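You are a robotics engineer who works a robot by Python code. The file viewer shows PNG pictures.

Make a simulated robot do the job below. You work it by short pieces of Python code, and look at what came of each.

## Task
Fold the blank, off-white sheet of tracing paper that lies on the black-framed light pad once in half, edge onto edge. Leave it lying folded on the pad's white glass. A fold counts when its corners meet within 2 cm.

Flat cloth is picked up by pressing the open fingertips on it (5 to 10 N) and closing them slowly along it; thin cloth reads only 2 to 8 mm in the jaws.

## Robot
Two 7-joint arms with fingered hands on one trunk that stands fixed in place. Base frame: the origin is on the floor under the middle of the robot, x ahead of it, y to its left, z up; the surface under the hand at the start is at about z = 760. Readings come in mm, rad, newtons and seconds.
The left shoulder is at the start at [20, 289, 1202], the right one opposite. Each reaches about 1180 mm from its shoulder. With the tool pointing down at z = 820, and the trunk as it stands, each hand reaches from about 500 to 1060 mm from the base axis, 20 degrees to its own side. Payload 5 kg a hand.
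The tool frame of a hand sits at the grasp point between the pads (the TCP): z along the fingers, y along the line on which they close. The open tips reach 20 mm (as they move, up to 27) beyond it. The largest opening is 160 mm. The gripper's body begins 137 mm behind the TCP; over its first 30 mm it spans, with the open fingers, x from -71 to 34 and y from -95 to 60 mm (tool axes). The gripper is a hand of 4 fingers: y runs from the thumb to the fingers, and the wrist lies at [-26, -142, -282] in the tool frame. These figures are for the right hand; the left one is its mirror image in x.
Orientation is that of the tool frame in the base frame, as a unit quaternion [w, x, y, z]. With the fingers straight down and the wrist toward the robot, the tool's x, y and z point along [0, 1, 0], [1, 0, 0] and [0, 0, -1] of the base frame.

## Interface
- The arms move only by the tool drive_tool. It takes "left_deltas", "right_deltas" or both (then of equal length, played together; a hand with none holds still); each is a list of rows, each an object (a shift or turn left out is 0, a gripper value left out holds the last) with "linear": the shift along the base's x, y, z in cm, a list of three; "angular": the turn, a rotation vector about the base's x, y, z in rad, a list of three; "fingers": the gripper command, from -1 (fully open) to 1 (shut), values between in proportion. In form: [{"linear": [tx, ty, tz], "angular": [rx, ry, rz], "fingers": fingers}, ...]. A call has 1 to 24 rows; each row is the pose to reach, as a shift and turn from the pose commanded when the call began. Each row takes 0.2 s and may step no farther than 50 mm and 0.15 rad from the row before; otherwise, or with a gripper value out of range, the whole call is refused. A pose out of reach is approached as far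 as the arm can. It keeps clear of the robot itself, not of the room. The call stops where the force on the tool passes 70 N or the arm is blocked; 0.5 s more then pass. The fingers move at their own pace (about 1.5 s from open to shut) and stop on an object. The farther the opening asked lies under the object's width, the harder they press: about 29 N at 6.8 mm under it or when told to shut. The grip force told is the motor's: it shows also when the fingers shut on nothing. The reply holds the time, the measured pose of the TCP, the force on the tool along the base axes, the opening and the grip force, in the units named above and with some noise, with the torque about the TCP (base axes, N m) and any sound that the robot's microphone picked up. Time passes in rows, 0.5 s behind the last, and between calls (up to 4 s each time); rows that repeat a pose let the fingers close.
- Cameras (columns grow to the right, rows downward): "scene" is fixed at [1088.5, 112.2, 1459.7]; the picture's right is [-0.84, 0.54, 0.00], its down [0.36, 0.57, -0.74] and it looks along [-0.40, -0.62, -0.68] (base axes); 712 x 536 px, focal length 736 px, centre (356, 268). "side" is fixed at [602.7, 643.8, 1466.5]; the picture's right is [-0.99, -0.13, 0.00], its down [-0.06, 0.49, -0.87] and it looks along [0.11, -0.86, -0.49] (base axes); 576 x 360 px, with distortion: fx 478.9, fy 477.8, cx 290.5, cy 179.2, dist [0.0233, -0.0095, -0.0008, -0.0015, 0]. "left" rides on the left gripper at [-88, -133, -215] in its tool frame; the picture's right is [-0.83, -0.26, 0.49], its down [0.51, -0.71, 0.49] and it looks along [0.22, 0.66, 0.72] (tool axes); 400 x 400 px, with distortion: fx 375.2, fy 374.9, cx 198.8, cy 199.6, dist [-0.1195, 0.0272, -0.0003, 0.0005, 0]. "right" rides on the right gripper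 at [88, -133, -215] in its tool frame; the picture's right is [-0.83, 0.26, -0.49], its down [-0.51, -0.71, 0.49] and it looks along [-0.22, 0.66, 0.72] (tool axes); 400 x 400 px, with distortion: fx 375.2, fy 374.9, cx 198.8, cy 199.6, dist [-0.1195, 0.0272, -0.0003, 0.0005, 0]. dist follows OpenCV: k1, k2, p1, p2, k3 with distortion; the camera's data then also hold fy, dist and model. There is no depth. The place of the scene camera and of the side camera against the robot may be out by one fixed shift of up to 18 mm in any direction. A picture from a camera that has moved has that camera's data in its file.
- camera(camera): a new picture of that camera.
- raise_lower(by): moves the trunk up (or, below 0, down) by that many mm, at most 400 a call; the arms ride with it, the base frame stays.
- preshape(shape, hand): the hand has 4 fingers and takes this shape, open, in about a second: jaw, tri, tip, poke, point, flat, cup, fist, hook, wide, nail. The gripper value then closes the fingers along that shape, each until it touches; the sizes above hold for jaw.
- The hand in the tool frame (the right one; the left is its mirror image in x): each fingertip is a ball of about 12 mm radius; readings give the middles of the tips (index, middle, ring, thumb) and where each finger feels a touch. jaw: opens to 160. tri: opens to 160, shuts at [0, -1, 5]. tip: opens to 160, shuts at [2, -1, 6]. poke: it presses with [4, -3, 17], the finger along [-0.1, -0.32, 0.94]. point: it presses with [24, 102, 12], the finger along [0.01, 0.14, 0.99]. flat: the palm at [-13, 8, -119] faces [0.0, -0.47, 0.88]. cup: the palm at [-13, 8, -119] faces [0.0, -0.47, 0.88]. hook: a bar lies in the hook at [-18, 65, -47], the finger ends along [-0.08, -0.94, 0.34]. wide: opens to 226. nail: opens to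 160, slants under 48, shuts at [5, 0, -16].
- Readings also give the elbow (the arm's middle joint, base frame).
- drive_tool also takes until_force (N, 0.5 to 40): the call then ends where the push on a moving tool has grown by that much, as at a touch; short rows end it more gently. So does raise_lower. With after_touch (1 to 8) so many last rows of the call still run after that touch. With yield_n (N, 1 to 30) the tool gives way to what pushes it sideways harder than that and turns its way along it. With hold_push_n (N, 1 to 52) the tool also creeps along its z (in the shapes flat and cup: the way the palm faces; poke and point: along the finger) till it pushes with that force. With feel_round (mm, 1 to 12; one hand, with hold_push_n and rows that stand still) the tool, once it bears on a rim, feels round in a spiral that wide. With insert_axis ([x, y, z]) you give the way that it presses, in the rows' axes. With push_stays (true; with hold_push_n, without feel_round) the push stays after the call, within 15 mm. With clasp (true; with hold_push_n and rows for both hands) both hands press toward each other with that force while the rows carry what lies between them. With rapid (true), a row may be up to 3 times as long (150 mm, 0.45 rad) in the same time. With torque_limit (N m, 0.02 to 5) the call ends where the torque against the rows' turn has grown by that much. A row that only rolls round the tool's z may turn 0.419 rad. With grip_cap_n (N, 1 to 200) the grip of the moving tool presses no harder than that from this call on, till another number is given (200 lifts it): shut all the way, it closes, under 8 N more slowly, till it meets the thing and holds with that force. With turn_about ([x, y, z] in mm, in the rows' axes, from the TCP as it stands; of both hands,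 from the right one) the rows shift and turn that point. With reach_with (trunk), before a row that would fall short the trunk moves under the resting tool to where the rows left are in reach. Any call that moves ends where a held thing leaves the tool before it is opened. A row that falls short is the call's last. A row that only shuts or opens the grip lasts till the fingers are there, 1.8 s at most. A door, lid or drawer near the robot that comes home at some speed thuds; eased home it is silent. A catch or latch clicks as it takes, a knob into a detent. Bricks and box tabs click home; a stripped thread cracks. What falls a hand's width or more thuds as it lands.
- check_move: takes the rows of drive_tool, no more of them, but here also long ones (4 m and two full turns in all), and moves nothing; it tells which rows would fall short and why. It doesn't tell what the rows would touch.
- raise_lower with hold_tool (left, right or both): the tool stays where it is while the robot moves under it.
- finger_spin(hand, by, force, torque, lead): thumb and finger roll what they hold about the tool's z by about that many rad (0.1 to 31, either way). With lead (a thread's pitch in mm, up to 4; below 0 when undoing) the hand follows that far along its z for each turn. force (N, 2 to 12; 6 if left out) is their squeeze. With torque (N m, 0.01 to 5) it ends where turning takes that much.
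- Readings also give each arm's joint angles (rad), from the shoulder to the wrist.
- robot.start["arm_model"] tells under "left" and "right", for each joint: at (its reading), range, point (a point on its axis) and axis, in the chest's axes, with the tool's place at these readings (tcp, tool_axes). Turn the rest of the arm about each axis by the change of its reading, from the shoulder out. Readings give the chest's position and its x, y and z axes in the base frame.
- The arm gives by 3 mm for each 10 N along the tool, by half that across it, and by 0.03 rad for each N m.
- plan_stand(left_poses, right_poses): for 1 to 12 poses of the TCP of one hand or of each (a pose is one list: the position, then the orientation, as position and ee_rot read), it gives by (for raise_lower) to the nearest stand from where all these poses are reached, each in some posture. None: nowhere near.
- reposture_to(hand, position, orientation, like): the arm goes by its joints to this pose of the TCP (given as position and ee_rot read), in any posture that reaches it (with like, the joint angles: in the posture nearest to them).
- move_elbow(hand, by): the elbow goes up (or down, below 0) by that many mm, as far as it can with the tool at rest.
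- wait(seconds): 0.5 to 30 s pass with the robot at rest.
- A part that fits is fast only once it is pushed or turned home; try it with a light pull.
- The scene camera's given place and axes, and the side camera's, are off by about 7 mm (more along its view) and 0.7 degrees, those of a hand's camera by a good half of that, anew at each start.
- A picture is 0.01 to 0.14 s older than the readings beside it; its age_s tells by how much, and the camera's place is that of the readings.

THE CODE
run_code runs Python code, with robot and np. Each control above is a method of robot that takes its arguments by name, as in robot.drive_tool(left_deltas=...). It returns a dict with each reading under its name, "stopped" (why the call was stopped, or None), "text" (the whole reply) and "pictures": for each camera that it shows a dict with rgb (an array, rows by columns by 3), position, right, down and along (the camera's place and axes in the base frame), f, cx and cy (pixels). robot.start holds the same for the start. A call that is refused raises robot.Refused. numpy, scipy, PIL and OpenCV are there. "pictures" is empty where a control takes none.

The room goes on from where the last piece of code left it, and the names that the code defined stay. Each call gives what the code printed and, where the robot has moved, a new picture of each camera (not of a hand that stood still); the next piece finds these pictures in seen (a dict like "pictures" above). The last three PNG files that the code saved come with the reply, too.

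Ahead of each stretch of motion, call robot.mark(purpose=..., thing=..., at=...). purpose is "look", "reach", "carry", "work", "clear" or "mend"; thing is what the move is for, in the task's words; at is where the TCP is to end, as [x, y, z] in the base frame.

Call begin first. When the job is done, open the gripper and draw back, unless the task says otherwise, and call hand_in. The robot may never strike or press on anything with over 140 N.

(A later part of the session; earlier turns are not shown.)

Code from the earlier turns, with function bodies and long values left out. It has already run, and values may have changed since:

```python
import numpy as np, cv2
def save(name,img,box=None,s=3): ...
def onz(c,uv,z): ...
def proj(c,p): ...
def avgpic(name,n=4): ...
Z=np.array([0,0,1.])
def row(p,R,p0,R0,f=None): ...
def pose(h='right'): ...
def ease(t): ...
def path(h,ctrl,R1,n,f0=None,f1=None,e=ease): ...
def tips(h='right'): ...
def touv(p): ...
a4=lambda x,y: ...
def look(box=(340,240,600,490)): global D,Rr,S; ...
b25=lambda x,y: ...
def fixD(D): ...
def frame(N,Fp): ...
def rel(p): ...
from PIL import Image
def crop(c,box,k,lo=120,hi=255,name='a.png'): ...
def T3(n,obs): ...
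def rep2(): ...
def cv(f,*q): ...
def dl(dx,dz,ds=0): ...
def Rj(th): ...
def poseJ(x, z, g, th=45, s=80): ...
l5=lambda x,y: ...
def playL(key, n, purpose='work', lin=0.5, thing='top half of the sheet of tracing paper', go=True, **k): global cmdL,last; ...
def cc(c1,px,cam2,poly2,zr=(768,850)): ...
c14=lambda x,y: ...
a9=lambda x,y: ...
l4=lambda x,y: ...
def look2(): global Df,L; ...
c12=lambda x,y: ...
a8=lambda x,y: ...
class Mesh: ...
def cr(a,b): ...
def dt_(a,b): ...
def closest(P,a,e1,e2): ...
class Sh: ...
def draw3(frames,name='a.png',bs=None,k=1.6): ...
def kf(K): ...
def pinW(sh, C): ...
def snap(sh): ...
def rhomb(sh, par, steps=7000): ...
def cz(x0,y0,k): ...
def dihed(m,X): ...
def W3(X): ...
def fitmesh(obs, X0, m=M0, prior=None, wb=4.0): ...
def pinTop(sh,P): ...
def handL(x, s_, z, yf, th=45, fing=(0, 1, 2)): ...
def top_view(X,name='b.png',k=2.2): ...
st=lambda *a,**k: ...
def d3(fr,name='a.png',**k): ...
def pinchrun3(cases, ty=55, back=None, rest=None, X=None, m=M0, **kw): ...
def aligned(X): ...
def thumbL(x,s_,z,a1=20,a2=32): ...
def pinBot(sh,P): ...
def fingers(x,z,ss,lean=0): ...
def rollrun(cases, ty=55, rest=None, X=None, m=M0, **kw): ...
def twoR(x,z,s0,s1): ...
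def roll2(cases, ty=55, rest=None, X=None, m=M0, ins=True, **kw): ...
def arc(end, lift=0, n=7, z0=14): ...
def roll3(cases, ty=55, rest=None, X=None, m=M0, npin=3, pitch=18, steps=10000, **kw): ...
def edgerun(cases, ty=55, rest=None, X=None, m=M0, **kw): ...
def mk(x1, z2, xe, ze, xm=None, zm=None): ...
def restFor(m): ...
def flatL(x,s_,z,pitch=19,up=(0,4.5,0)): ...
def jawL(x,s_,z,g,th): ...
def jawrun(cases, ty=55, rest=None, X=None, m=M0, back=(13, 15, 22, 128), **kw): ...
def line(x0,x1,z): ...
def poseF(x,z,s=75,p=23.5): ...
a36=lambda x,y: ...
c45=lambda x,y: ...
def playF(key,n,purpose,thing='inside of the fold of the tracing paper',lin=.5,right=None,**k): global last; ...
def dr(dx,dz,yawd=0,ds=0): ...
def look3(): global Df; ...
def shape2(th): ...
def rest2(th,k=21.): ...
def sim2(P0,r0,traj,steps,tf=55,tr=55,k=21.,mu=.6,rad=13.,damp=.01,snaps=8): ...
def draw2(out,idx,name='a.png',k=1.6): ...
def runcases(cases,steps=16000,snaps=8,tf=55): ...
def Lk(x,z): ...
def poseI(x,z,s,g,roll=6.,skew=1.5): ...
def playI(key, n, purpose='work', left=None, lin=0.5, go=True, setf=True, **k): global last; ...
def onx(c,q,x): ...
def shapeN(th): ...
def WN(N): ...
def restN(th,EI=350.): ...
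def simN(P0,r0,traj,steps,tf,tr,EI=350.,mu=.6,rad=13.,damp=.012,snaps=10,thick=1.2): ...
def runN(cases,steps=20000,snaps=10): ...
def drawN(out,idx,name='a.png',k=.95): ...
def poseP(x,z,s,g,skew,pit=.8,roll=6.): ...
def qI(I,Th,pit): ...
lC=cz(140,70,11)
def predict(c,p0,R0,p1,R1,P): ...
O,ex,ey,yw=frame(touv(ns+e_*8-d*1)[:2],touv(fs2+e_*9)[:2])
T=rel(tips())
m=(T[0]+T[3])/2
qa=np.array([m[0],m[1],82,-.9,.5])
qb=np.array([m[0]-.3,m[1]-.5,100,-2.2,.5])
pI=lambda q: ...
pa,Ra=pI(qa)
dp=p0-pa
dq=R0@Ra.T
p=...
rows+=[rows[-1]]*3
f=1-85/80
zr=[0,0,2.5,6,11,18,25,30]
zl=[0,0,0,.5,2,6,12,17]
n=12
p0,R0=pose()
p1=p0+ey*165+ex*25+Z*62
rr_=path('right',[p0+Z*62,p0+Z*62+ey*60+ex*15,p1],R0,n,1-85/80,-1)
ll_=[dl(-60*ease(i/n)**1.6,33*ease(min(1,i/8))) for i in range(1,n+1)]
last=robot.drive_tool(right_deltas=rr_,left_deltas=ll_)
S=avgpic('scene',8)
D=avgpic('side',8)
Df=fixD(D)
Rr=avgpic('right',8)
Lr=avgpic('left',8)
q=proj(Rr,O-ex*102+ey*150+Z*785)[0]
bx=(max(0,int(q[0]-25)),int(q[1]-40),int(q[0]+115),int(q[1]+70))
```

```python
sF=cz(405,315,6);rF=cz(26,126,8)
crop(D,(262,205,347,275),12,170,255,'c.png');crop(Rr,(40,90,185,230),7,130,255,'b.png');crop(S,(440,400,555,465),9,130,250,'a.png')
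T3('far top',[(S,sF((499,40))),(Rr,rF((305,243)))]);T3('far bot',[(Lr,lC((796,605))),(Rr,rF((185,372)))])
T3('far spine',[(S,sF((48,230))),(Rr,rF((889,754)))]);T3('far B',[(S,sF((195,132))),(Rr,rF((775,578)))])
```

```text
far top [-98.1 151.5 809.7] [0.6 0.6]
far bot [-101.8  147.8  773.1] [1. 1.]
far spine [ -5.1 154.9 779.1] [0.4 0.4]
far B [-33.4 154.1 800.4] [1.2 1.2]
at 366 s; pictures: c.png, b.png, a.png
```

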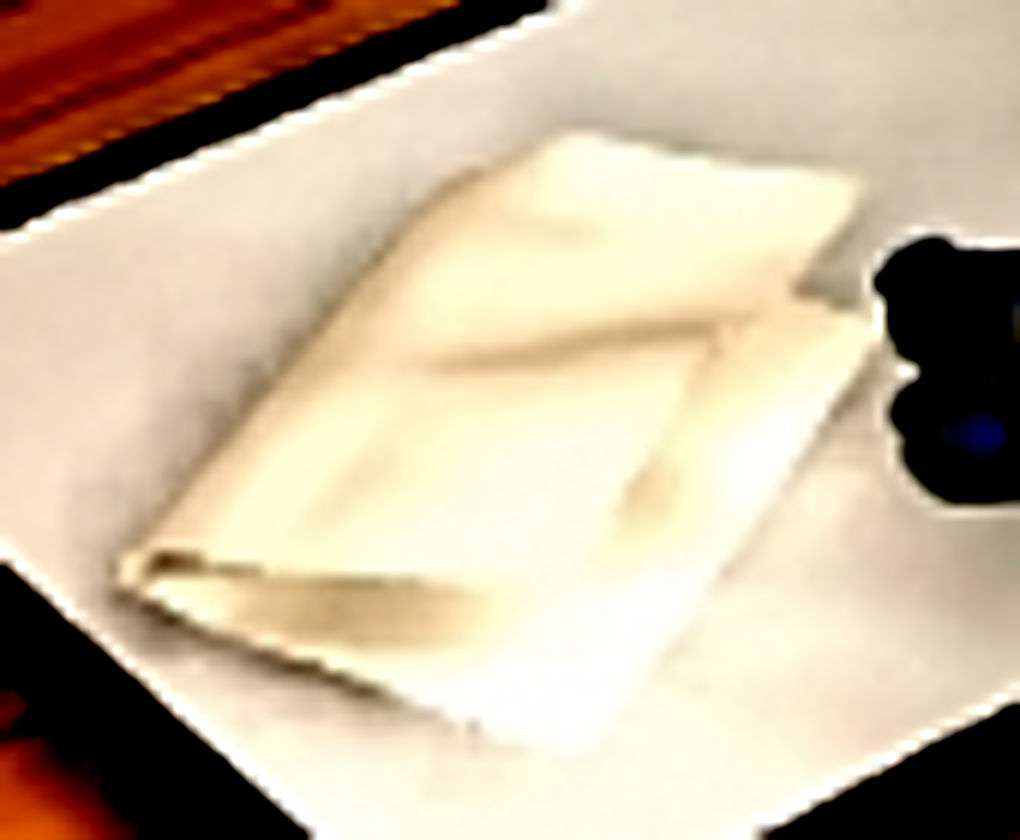

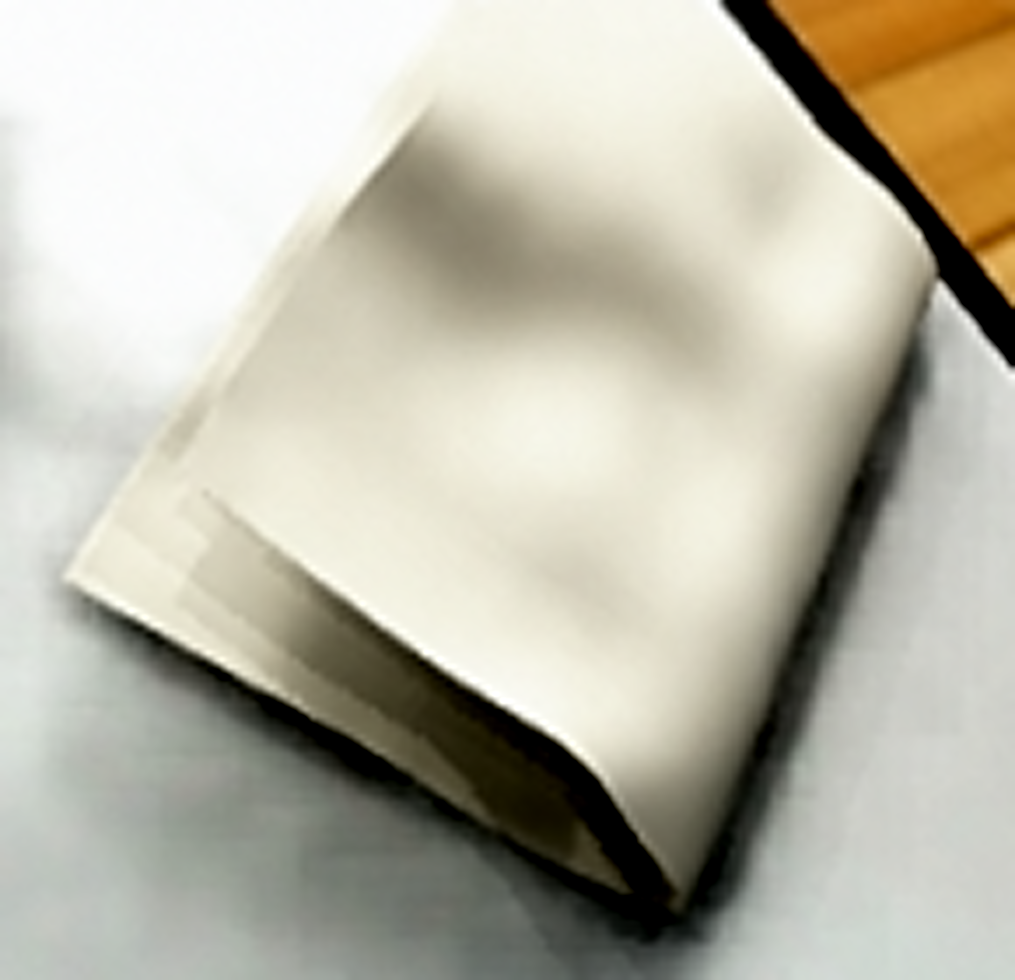

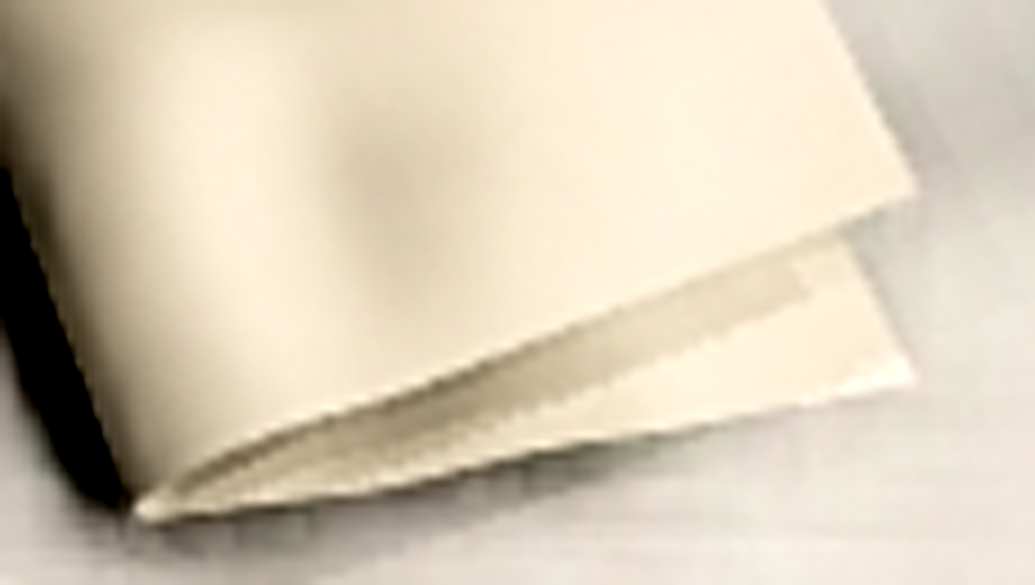

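```python
s9=cz(440,400,9);dG=cz(262,205,12);rG=cz(40,90,7)
ns=T3('near spine',[(S,s9((135,512))),(Df,dG((115,575))),(Rr,rG((940,270)))])
T3('near top',[(S,s9((920,192))),(Df,dG((575,590)))]);T3('near bot',[(S,s9((921,380))),(Df,dG((580,765)))])
print(cc(S,[sF(q) for q in [(270,770),(235,660),(190,550),(145,450),(100,340)]],Rr,[rG(q) for q in [(940,270),(900,365),(860,470),(815,580),(770,690),(730,790),(683,912)]]).round(1))
print('ridge',cc(S,[sF(q) for q in [(640,290),(560,340),(480,410),(400,480)]],Df,[dG(q) for q in [(740,335),(640,342),(540,358),(420,375)]]).round(1))
print(np.round(touv(ns),1))
```

```text
near spine [  2.7   5.  780.4] [0.7 0.7 0.1]
near top [-92.8   0.7 810. ] [0.1 0.1]
near bot [-96.9  -4.  774.9] [0.8 0.8]
[[  1.7  21.5 780.5   0.1]
 [ -0.3  43.8 783.2   0.1]
 [ -1.5  69.5 783.2   0.1]
 [ -2.5  95.1 781.7   0.1]
 [ -4.  123.5 781.2   0. ]]
ridge [[-94.4  79.6 815.    0. ]
 [-76.7  75.9 810.8   0. ]
 [-57.2  67.9 806.5   0. ]
 [-37.9  59.8 802.8   0. ]]
[392.  682.7 780.4]
at 366 s; pictures: none, as the robot has not moved
```

```python
def poseX(x,s,z,g,skew=-3,pit=-1.5):
    p,R=poseP(0,790,75,g,skew,pit);return O+ex*x+ey*s+Z*z-R@np.array([10.9,g/2+12.3,6.4]),R
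p1,R1=poseX(-8,57,812,115);p2,_=poseX(-6.3,57,785.5,115);f=1-115/80
p0,R0=pose();rows=path('right',[p1+Z*45+ey*15,p1],R1,9,-1,f,e=lambda t:.25*t+.75*ease(t))
for i in range(1,6):rows.append(row(p1+(p2-p1)*(1-(1-i/5)**1.6),R1,p0,R0,f))
robot.mark(purpose='mend',thing='fold of the tracing paper',at=p2.tolist())
last=robot.drive_tool(right_deltas=rows);rep2();print(last['right_finger_gap'])
look();Df=fixD(D);crop(D,(262,200,347,275),12,150,255,'c.png')
```

```text
None 370.3 L [0.2, 0.5, 0.4] None R [-0.4, -0.1, 1.5] [[16.6, 76.1, 20.7], None, None, None]
[[-154.7  114.9  834.8]
 [-136.1   76.7  835.6]
 [-151.9   37.8  835.6]
 [-227.3  161.8  841.1]]
[[ -5.3  55.1 786.1]
 [-13.7 196.7 793.6]]
115.1
at 370 s; pictures: scene, right, side, a.png, b.png, c.png
```

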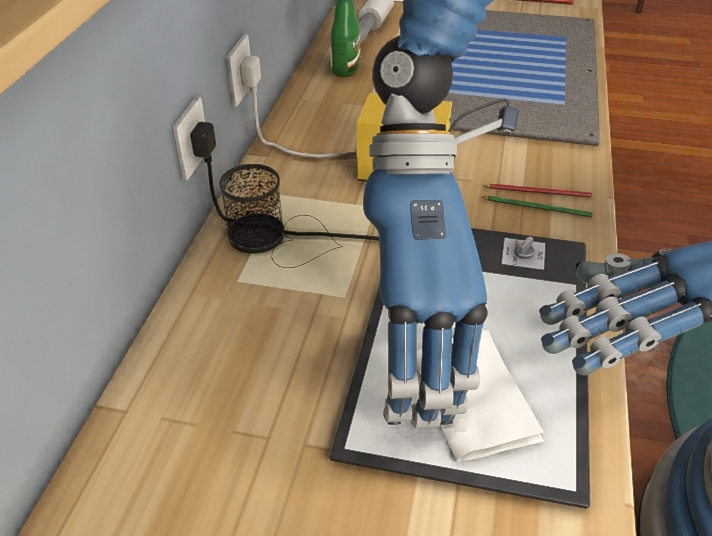

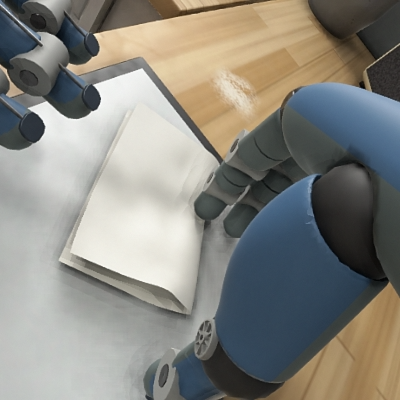

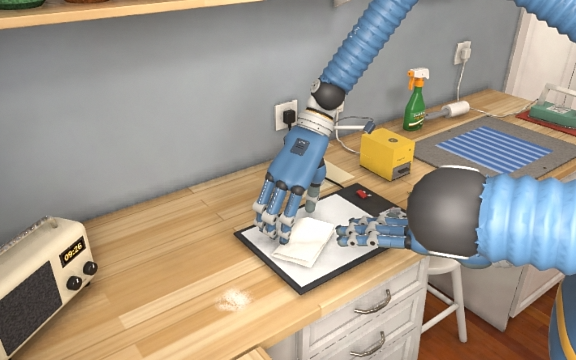

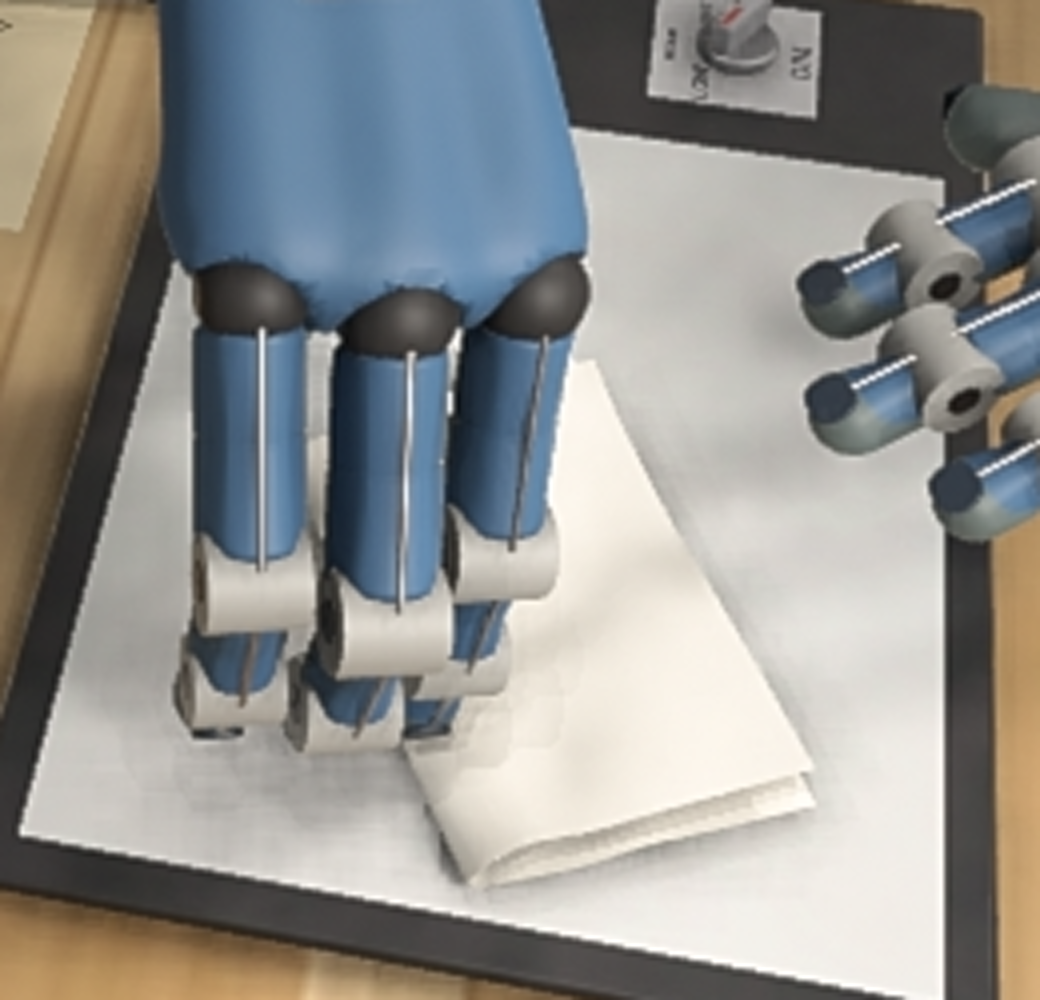

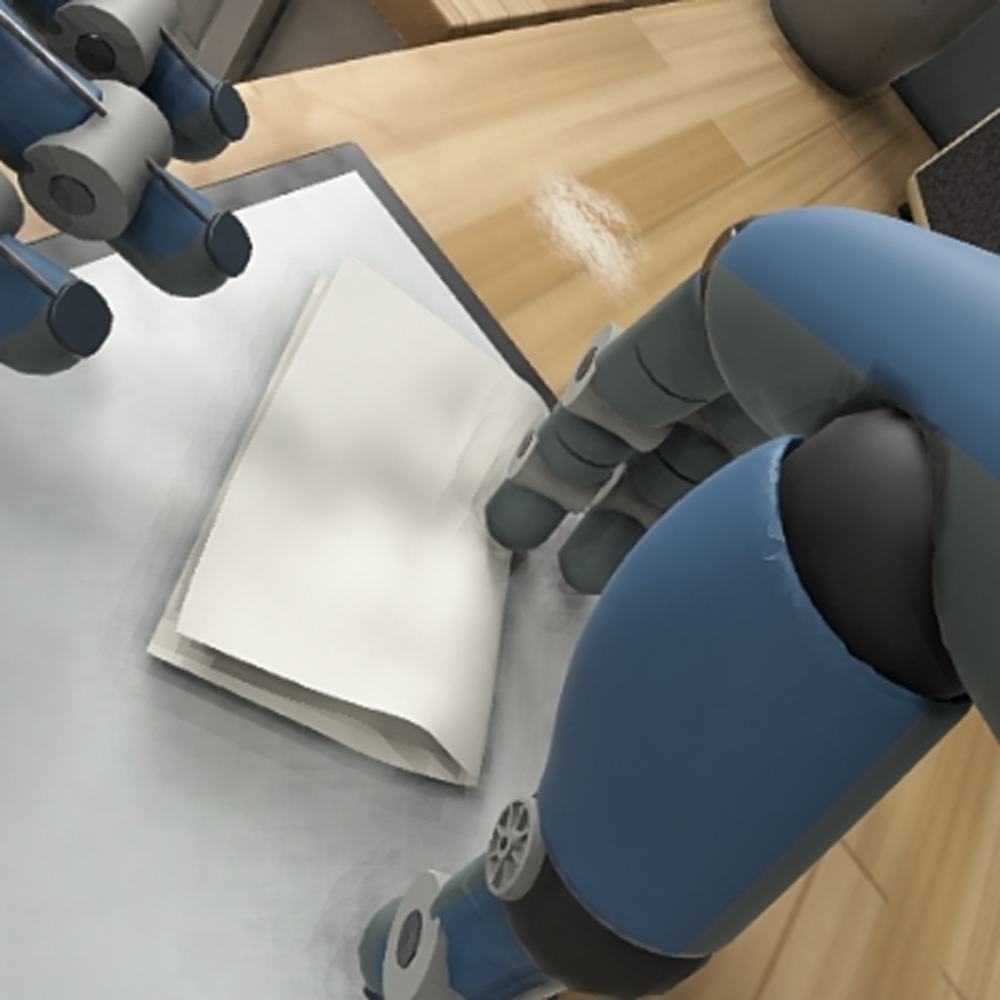

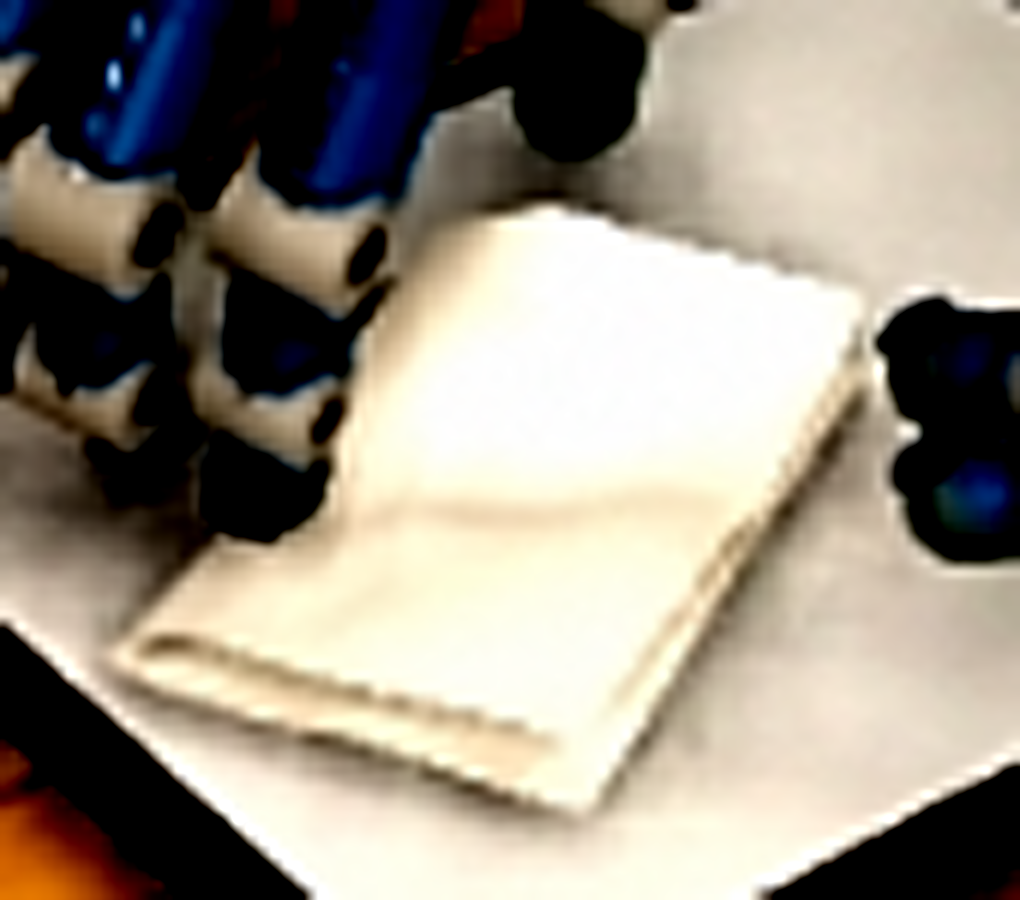

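```python
n=12;rows=[dr(0,0)]*3+[dr(-3*ease(i/n),0,0,40*ease(i/n)) for i in range(1,n+1)]
robot.mark(purpose='mend',thing='fold of the tracing paper',at=(pose()[0]+ey*40-ex*3).tolist())
last=robot.drive_tool(right_deltas=rows,hold_push_n=10,push_stays=True);rep2();print(last['right_finger_gap'])
look();Df=fixD(D);crop(D,(262,195,352,275),11,150,255,'c.png')
```

```text
None 373.8 L [0.3, 0.4, 0.4] None R [2.3, 5.4, 9.6] [[16.3, 75.7, 19.5], None, None, None]
[[-154.7  114.8  834.8]
 [-136.2   76.6  835.6]
 [-152.    37.7  835.6]
 [-227.4  161.7  841.1]]
[[ -8.9  89.8 786.6]
 [-16.2 231.2 787.9]]
115.2
at 374 s; pictures: scene, right, side, a.png, b.png, c.png
```

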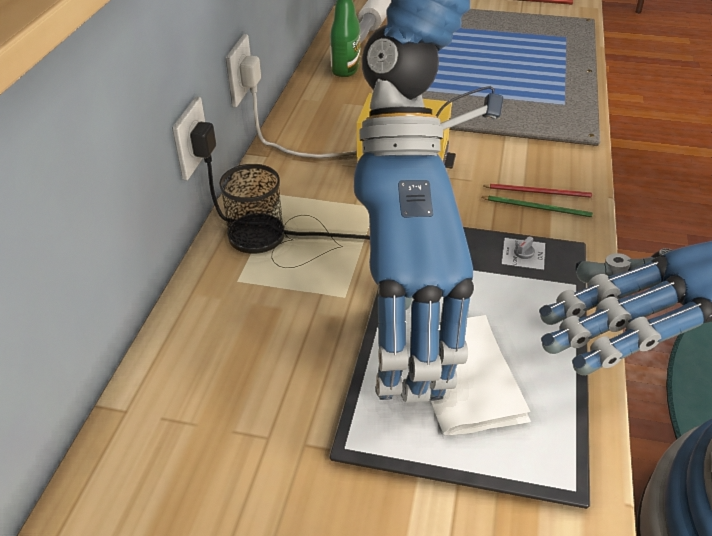

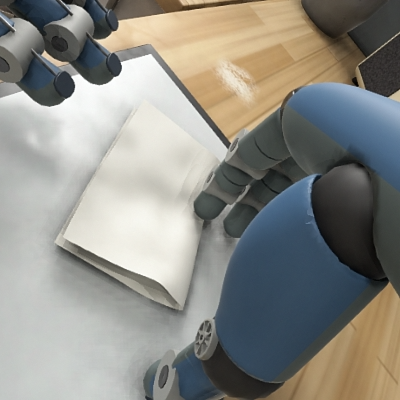

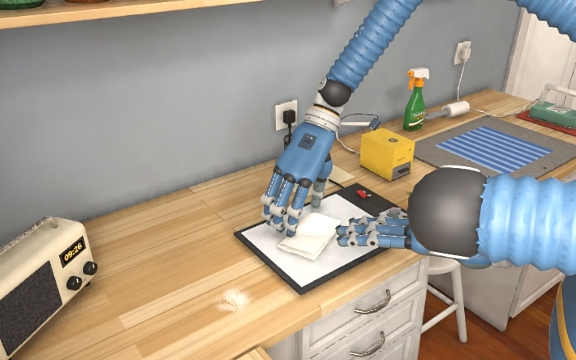

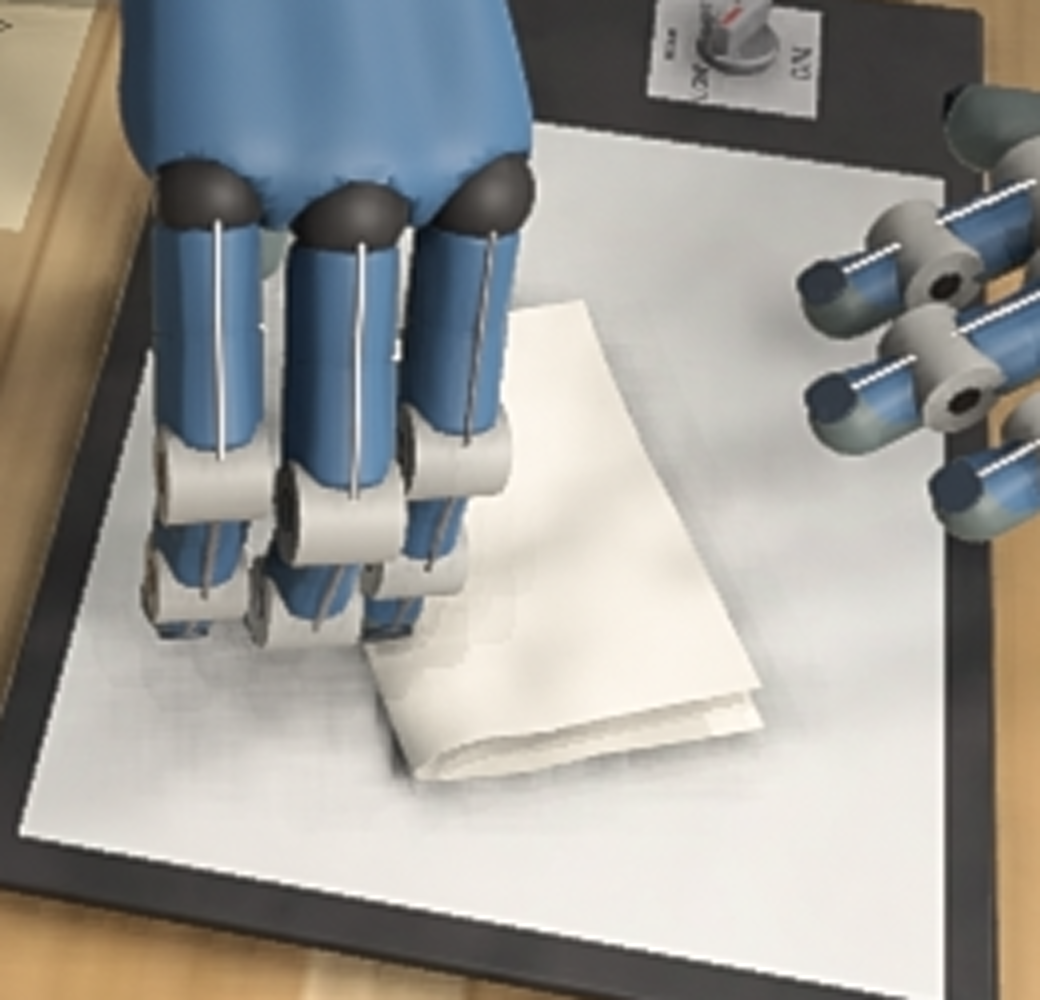

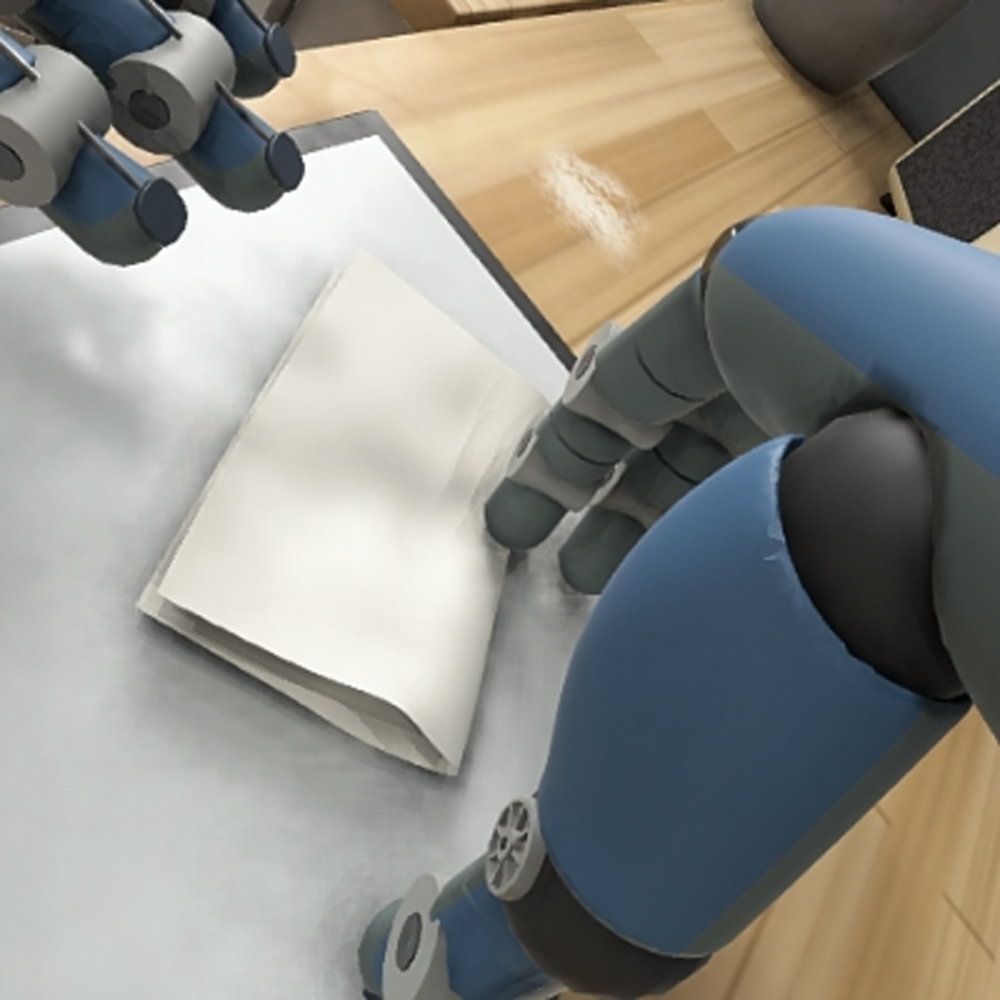

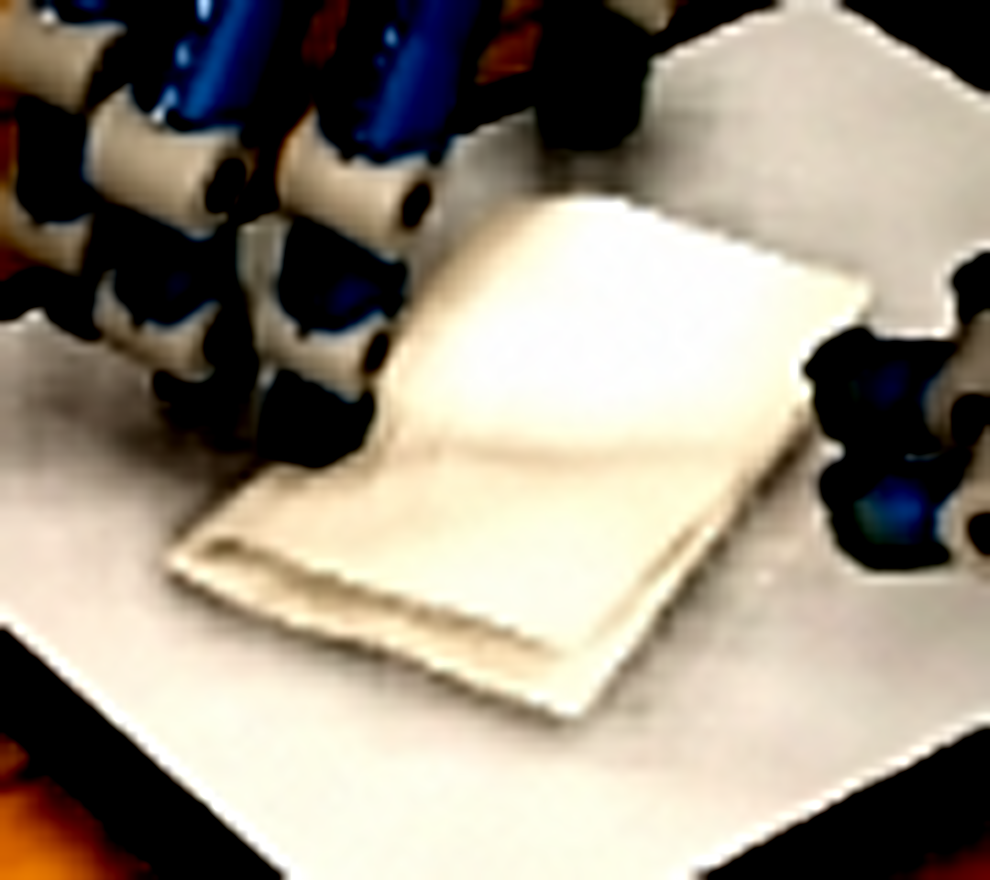

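```python
n=7;rows=[]
for i in range(1,n+1):
    r=dr(18*ease(i/n)**3,66*ease(i/n),0,-3*min(1,i/2));r['fingers']=float(1-(115+8*np.clip((i-2)/3,0,1))/80);rows.append(r)
robot.mark(purpose='clear',thing='fold of the tracing paper',at=(pose()[0]+ex*18+Z*62).tolist())
last=robot.drive_tool(right_deltas=rows);rep2()
Sa=avgpic('scene',6);last=robot.wait(seconds=8);Sb=avgpic('scene',6);print(last['t'])
ia=crop(Sa,(415,300,550,445),4.2,120,250,'a.png');ib=crop(Sb,(415,300,550,445),4.2,120,250,'a.png');Image.fromarray(np.hstack([ia,ib]).astype(np.uint8)).save('a.png')
S=Sb;Rr=avgpic('right',6);D=avgpic('side',6);Df=fixD(D);save('b.png',Rr['rgb'].astype(np.uint8),None,2.5);crop(D,(262,195,352,275),11,150,255,'c.png')
```

```text
None 375.9 L [0.3, -0.2, 0.2] None R [-0.4, 0.2, -0.3] None
[[-154.6  114.8  834.9]
 [-136.    76.7  835.7]
 [-151.8   37.7  835.7]
 [-227.2  161.8  841.2]]
[[  8.3  89.3 844.3]
 [ -0.2 238.3 851.2]]
383.9
at 384 s; pictures: scene, right, side, a.png, b.png, c.png
```

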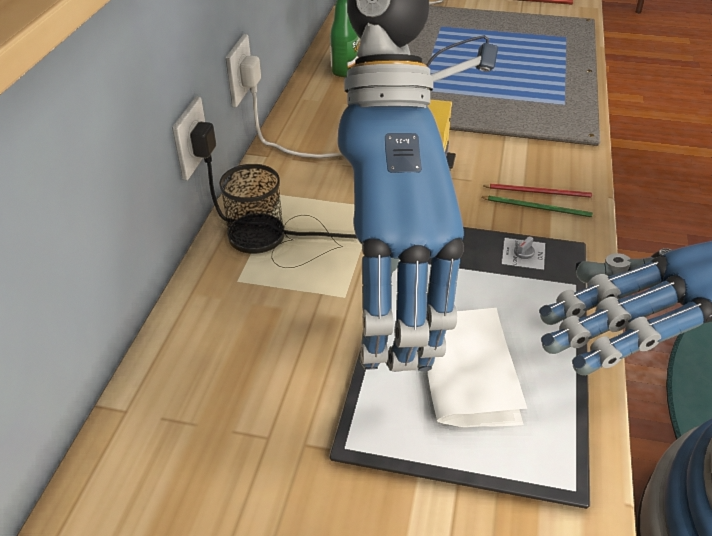

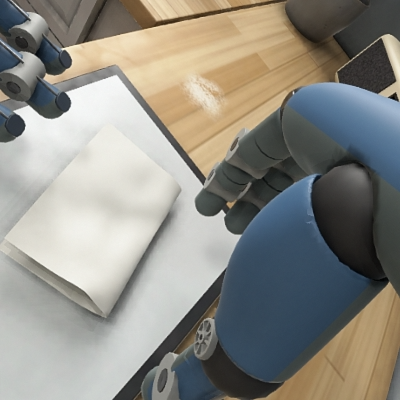

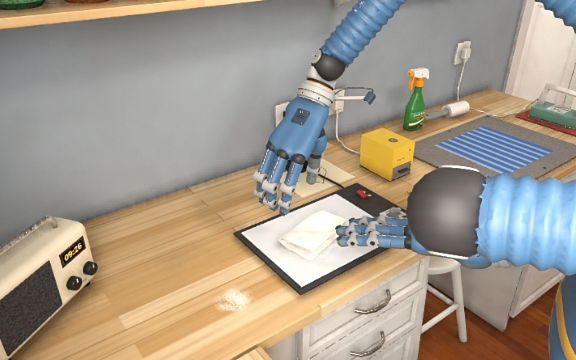

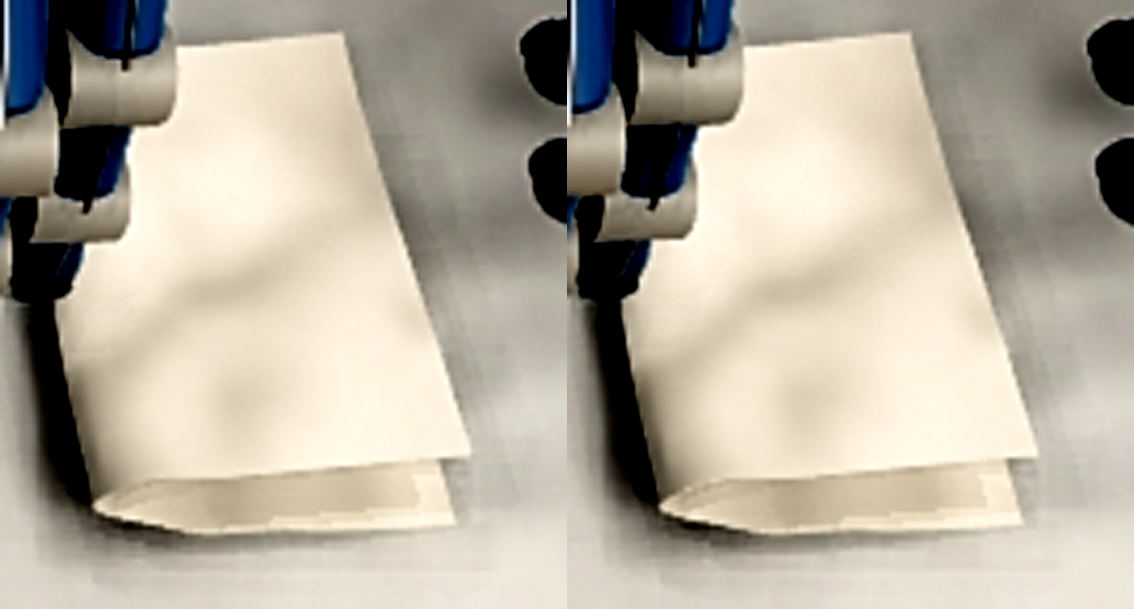

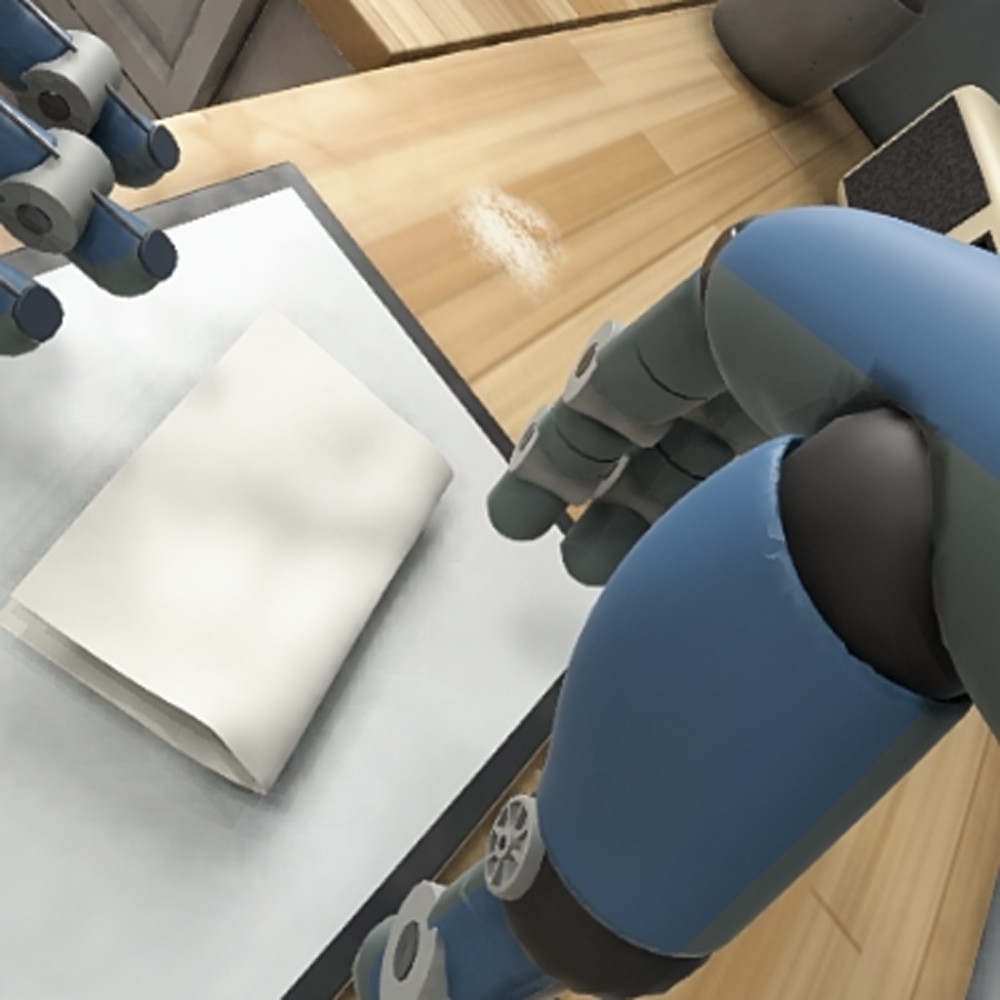

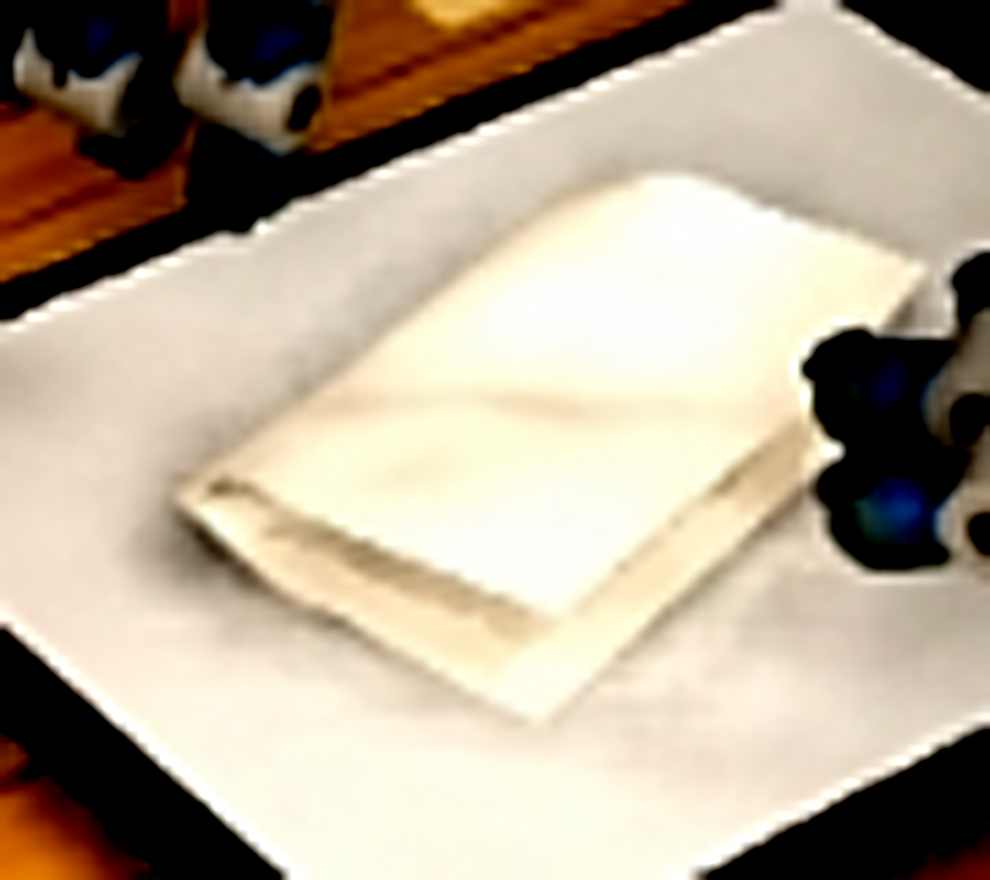

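```python
sH=lambda q:cz(415,300,4.2)((q[0]-567,q[1]));dH=cz(262,195,11)
nt=T3('near top',[(S,sH((1039,456))),(Df,dH((562,620)))]);nb=T3('near bot',[(S,sH((1024,523))),(Df,dH((540,728)))])
ns=T3('near spine',[(S,sH((659,510))),(Df,dH((172,497))),(Rr,b25(454,477))])
ft=T3('far top',[(S,sH((911,32))),(Df,dH((926,266))),(Rr,b25(12,597))])
fb=onz(Rr,b25(-3,624),773);print('fb',rel(fb));fs=onz(Rr,b25(264,796),781);print('fs',rel(fs))
fB=T3('far B',[(Df,dH((680,172))),(Rr,b25(205,722))]);T3('far spine',[(Df,dH((575,197))),(Rr,b25(264,796))])
print(np.linalg.norm(nt-nb),np.linalg.norm(ft-fb))
d=(fs-ns)*[1,1,0];d/=np.linalg.norm(d);e_=np.cross(d,-Z)
O,ex,ey,yw=frame(touv(ns+e_*2)[:2],touv(fs+e_*1.5)[:2]);print(np.round(touv(O),1),yw)
for n,p in (('ns',ns),('fs',fs),('nt',nt),('nb',nb),('ft',ft),('fb',fb),('fB',fB)):print(n,rel(p).round(1),np.round(touv(p)))
print(cc(Rr,[b25(*q) for q in [(435,505),(405,555),(370,610),(335,668),(300,730)]],Df,[dH(q) for q in [(172,490),(250,440),(330,385),(420,315),(500,250),(575,197)]]).round(1))
Lr=avgpic('left',8);crop(Lr,(140,60,260,170),8,90,240,'c.png');crop(Rr,(0,115,190,330),4.6,150,255,'b.png');crop(S,(425,395,535,435),10,130,250,'a.png')
```

```text
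near top [-90.7  27.3 798.4] [0.3 0.3]
near bot [-88.5  23.5 773.4] [1.2 1.2]
near spine [  6.9  49.4 785.4] [0.6 0.3 0.4]
far top [-120.6  175.3  802.3] [2.  1.5 2.7]
fb [[-118.3  173.7  773. ]]
fs [[-26.4 193.7 781. ]]
far B [-57.8 187.  803.3] [1. 1.]
far spine [-29.  195.  784.4] [1.5 1.5]
25.379321235367872 29.432369402843978
[355.8 710.    0. ] -163.87485260268284
ns [[ -2.    0.  785.4]] [355. 708. 785.]
fs [[ -1.5 148.  781. ]] [213. 750. 781.]
nt [[-102.     0.6  798.4]] [327. 612. 798.]
nb [[-100.8   -3.6  773.4]] [331. 612. 773.]
ft [[-97.5 151.6 802.3]] [183. 658. 802.]
fb [[-95.5 149.5 773. ]] [186. 660. 773.]
fB [[-33.6 148.7 803.3]] [204. 719. 803.]
[[ -2.8  18.7 786.2   0. ]
 [ -2.2  44.2 783.2   0.1]
 [ -2.9  72.4 783.    0. ]
 [ -3.2  99.2 783.2   0. ]
 [ -2.7 124.3 782.8   0. ]]
at 384 s; pictures: c.png, b.png, a.png
```

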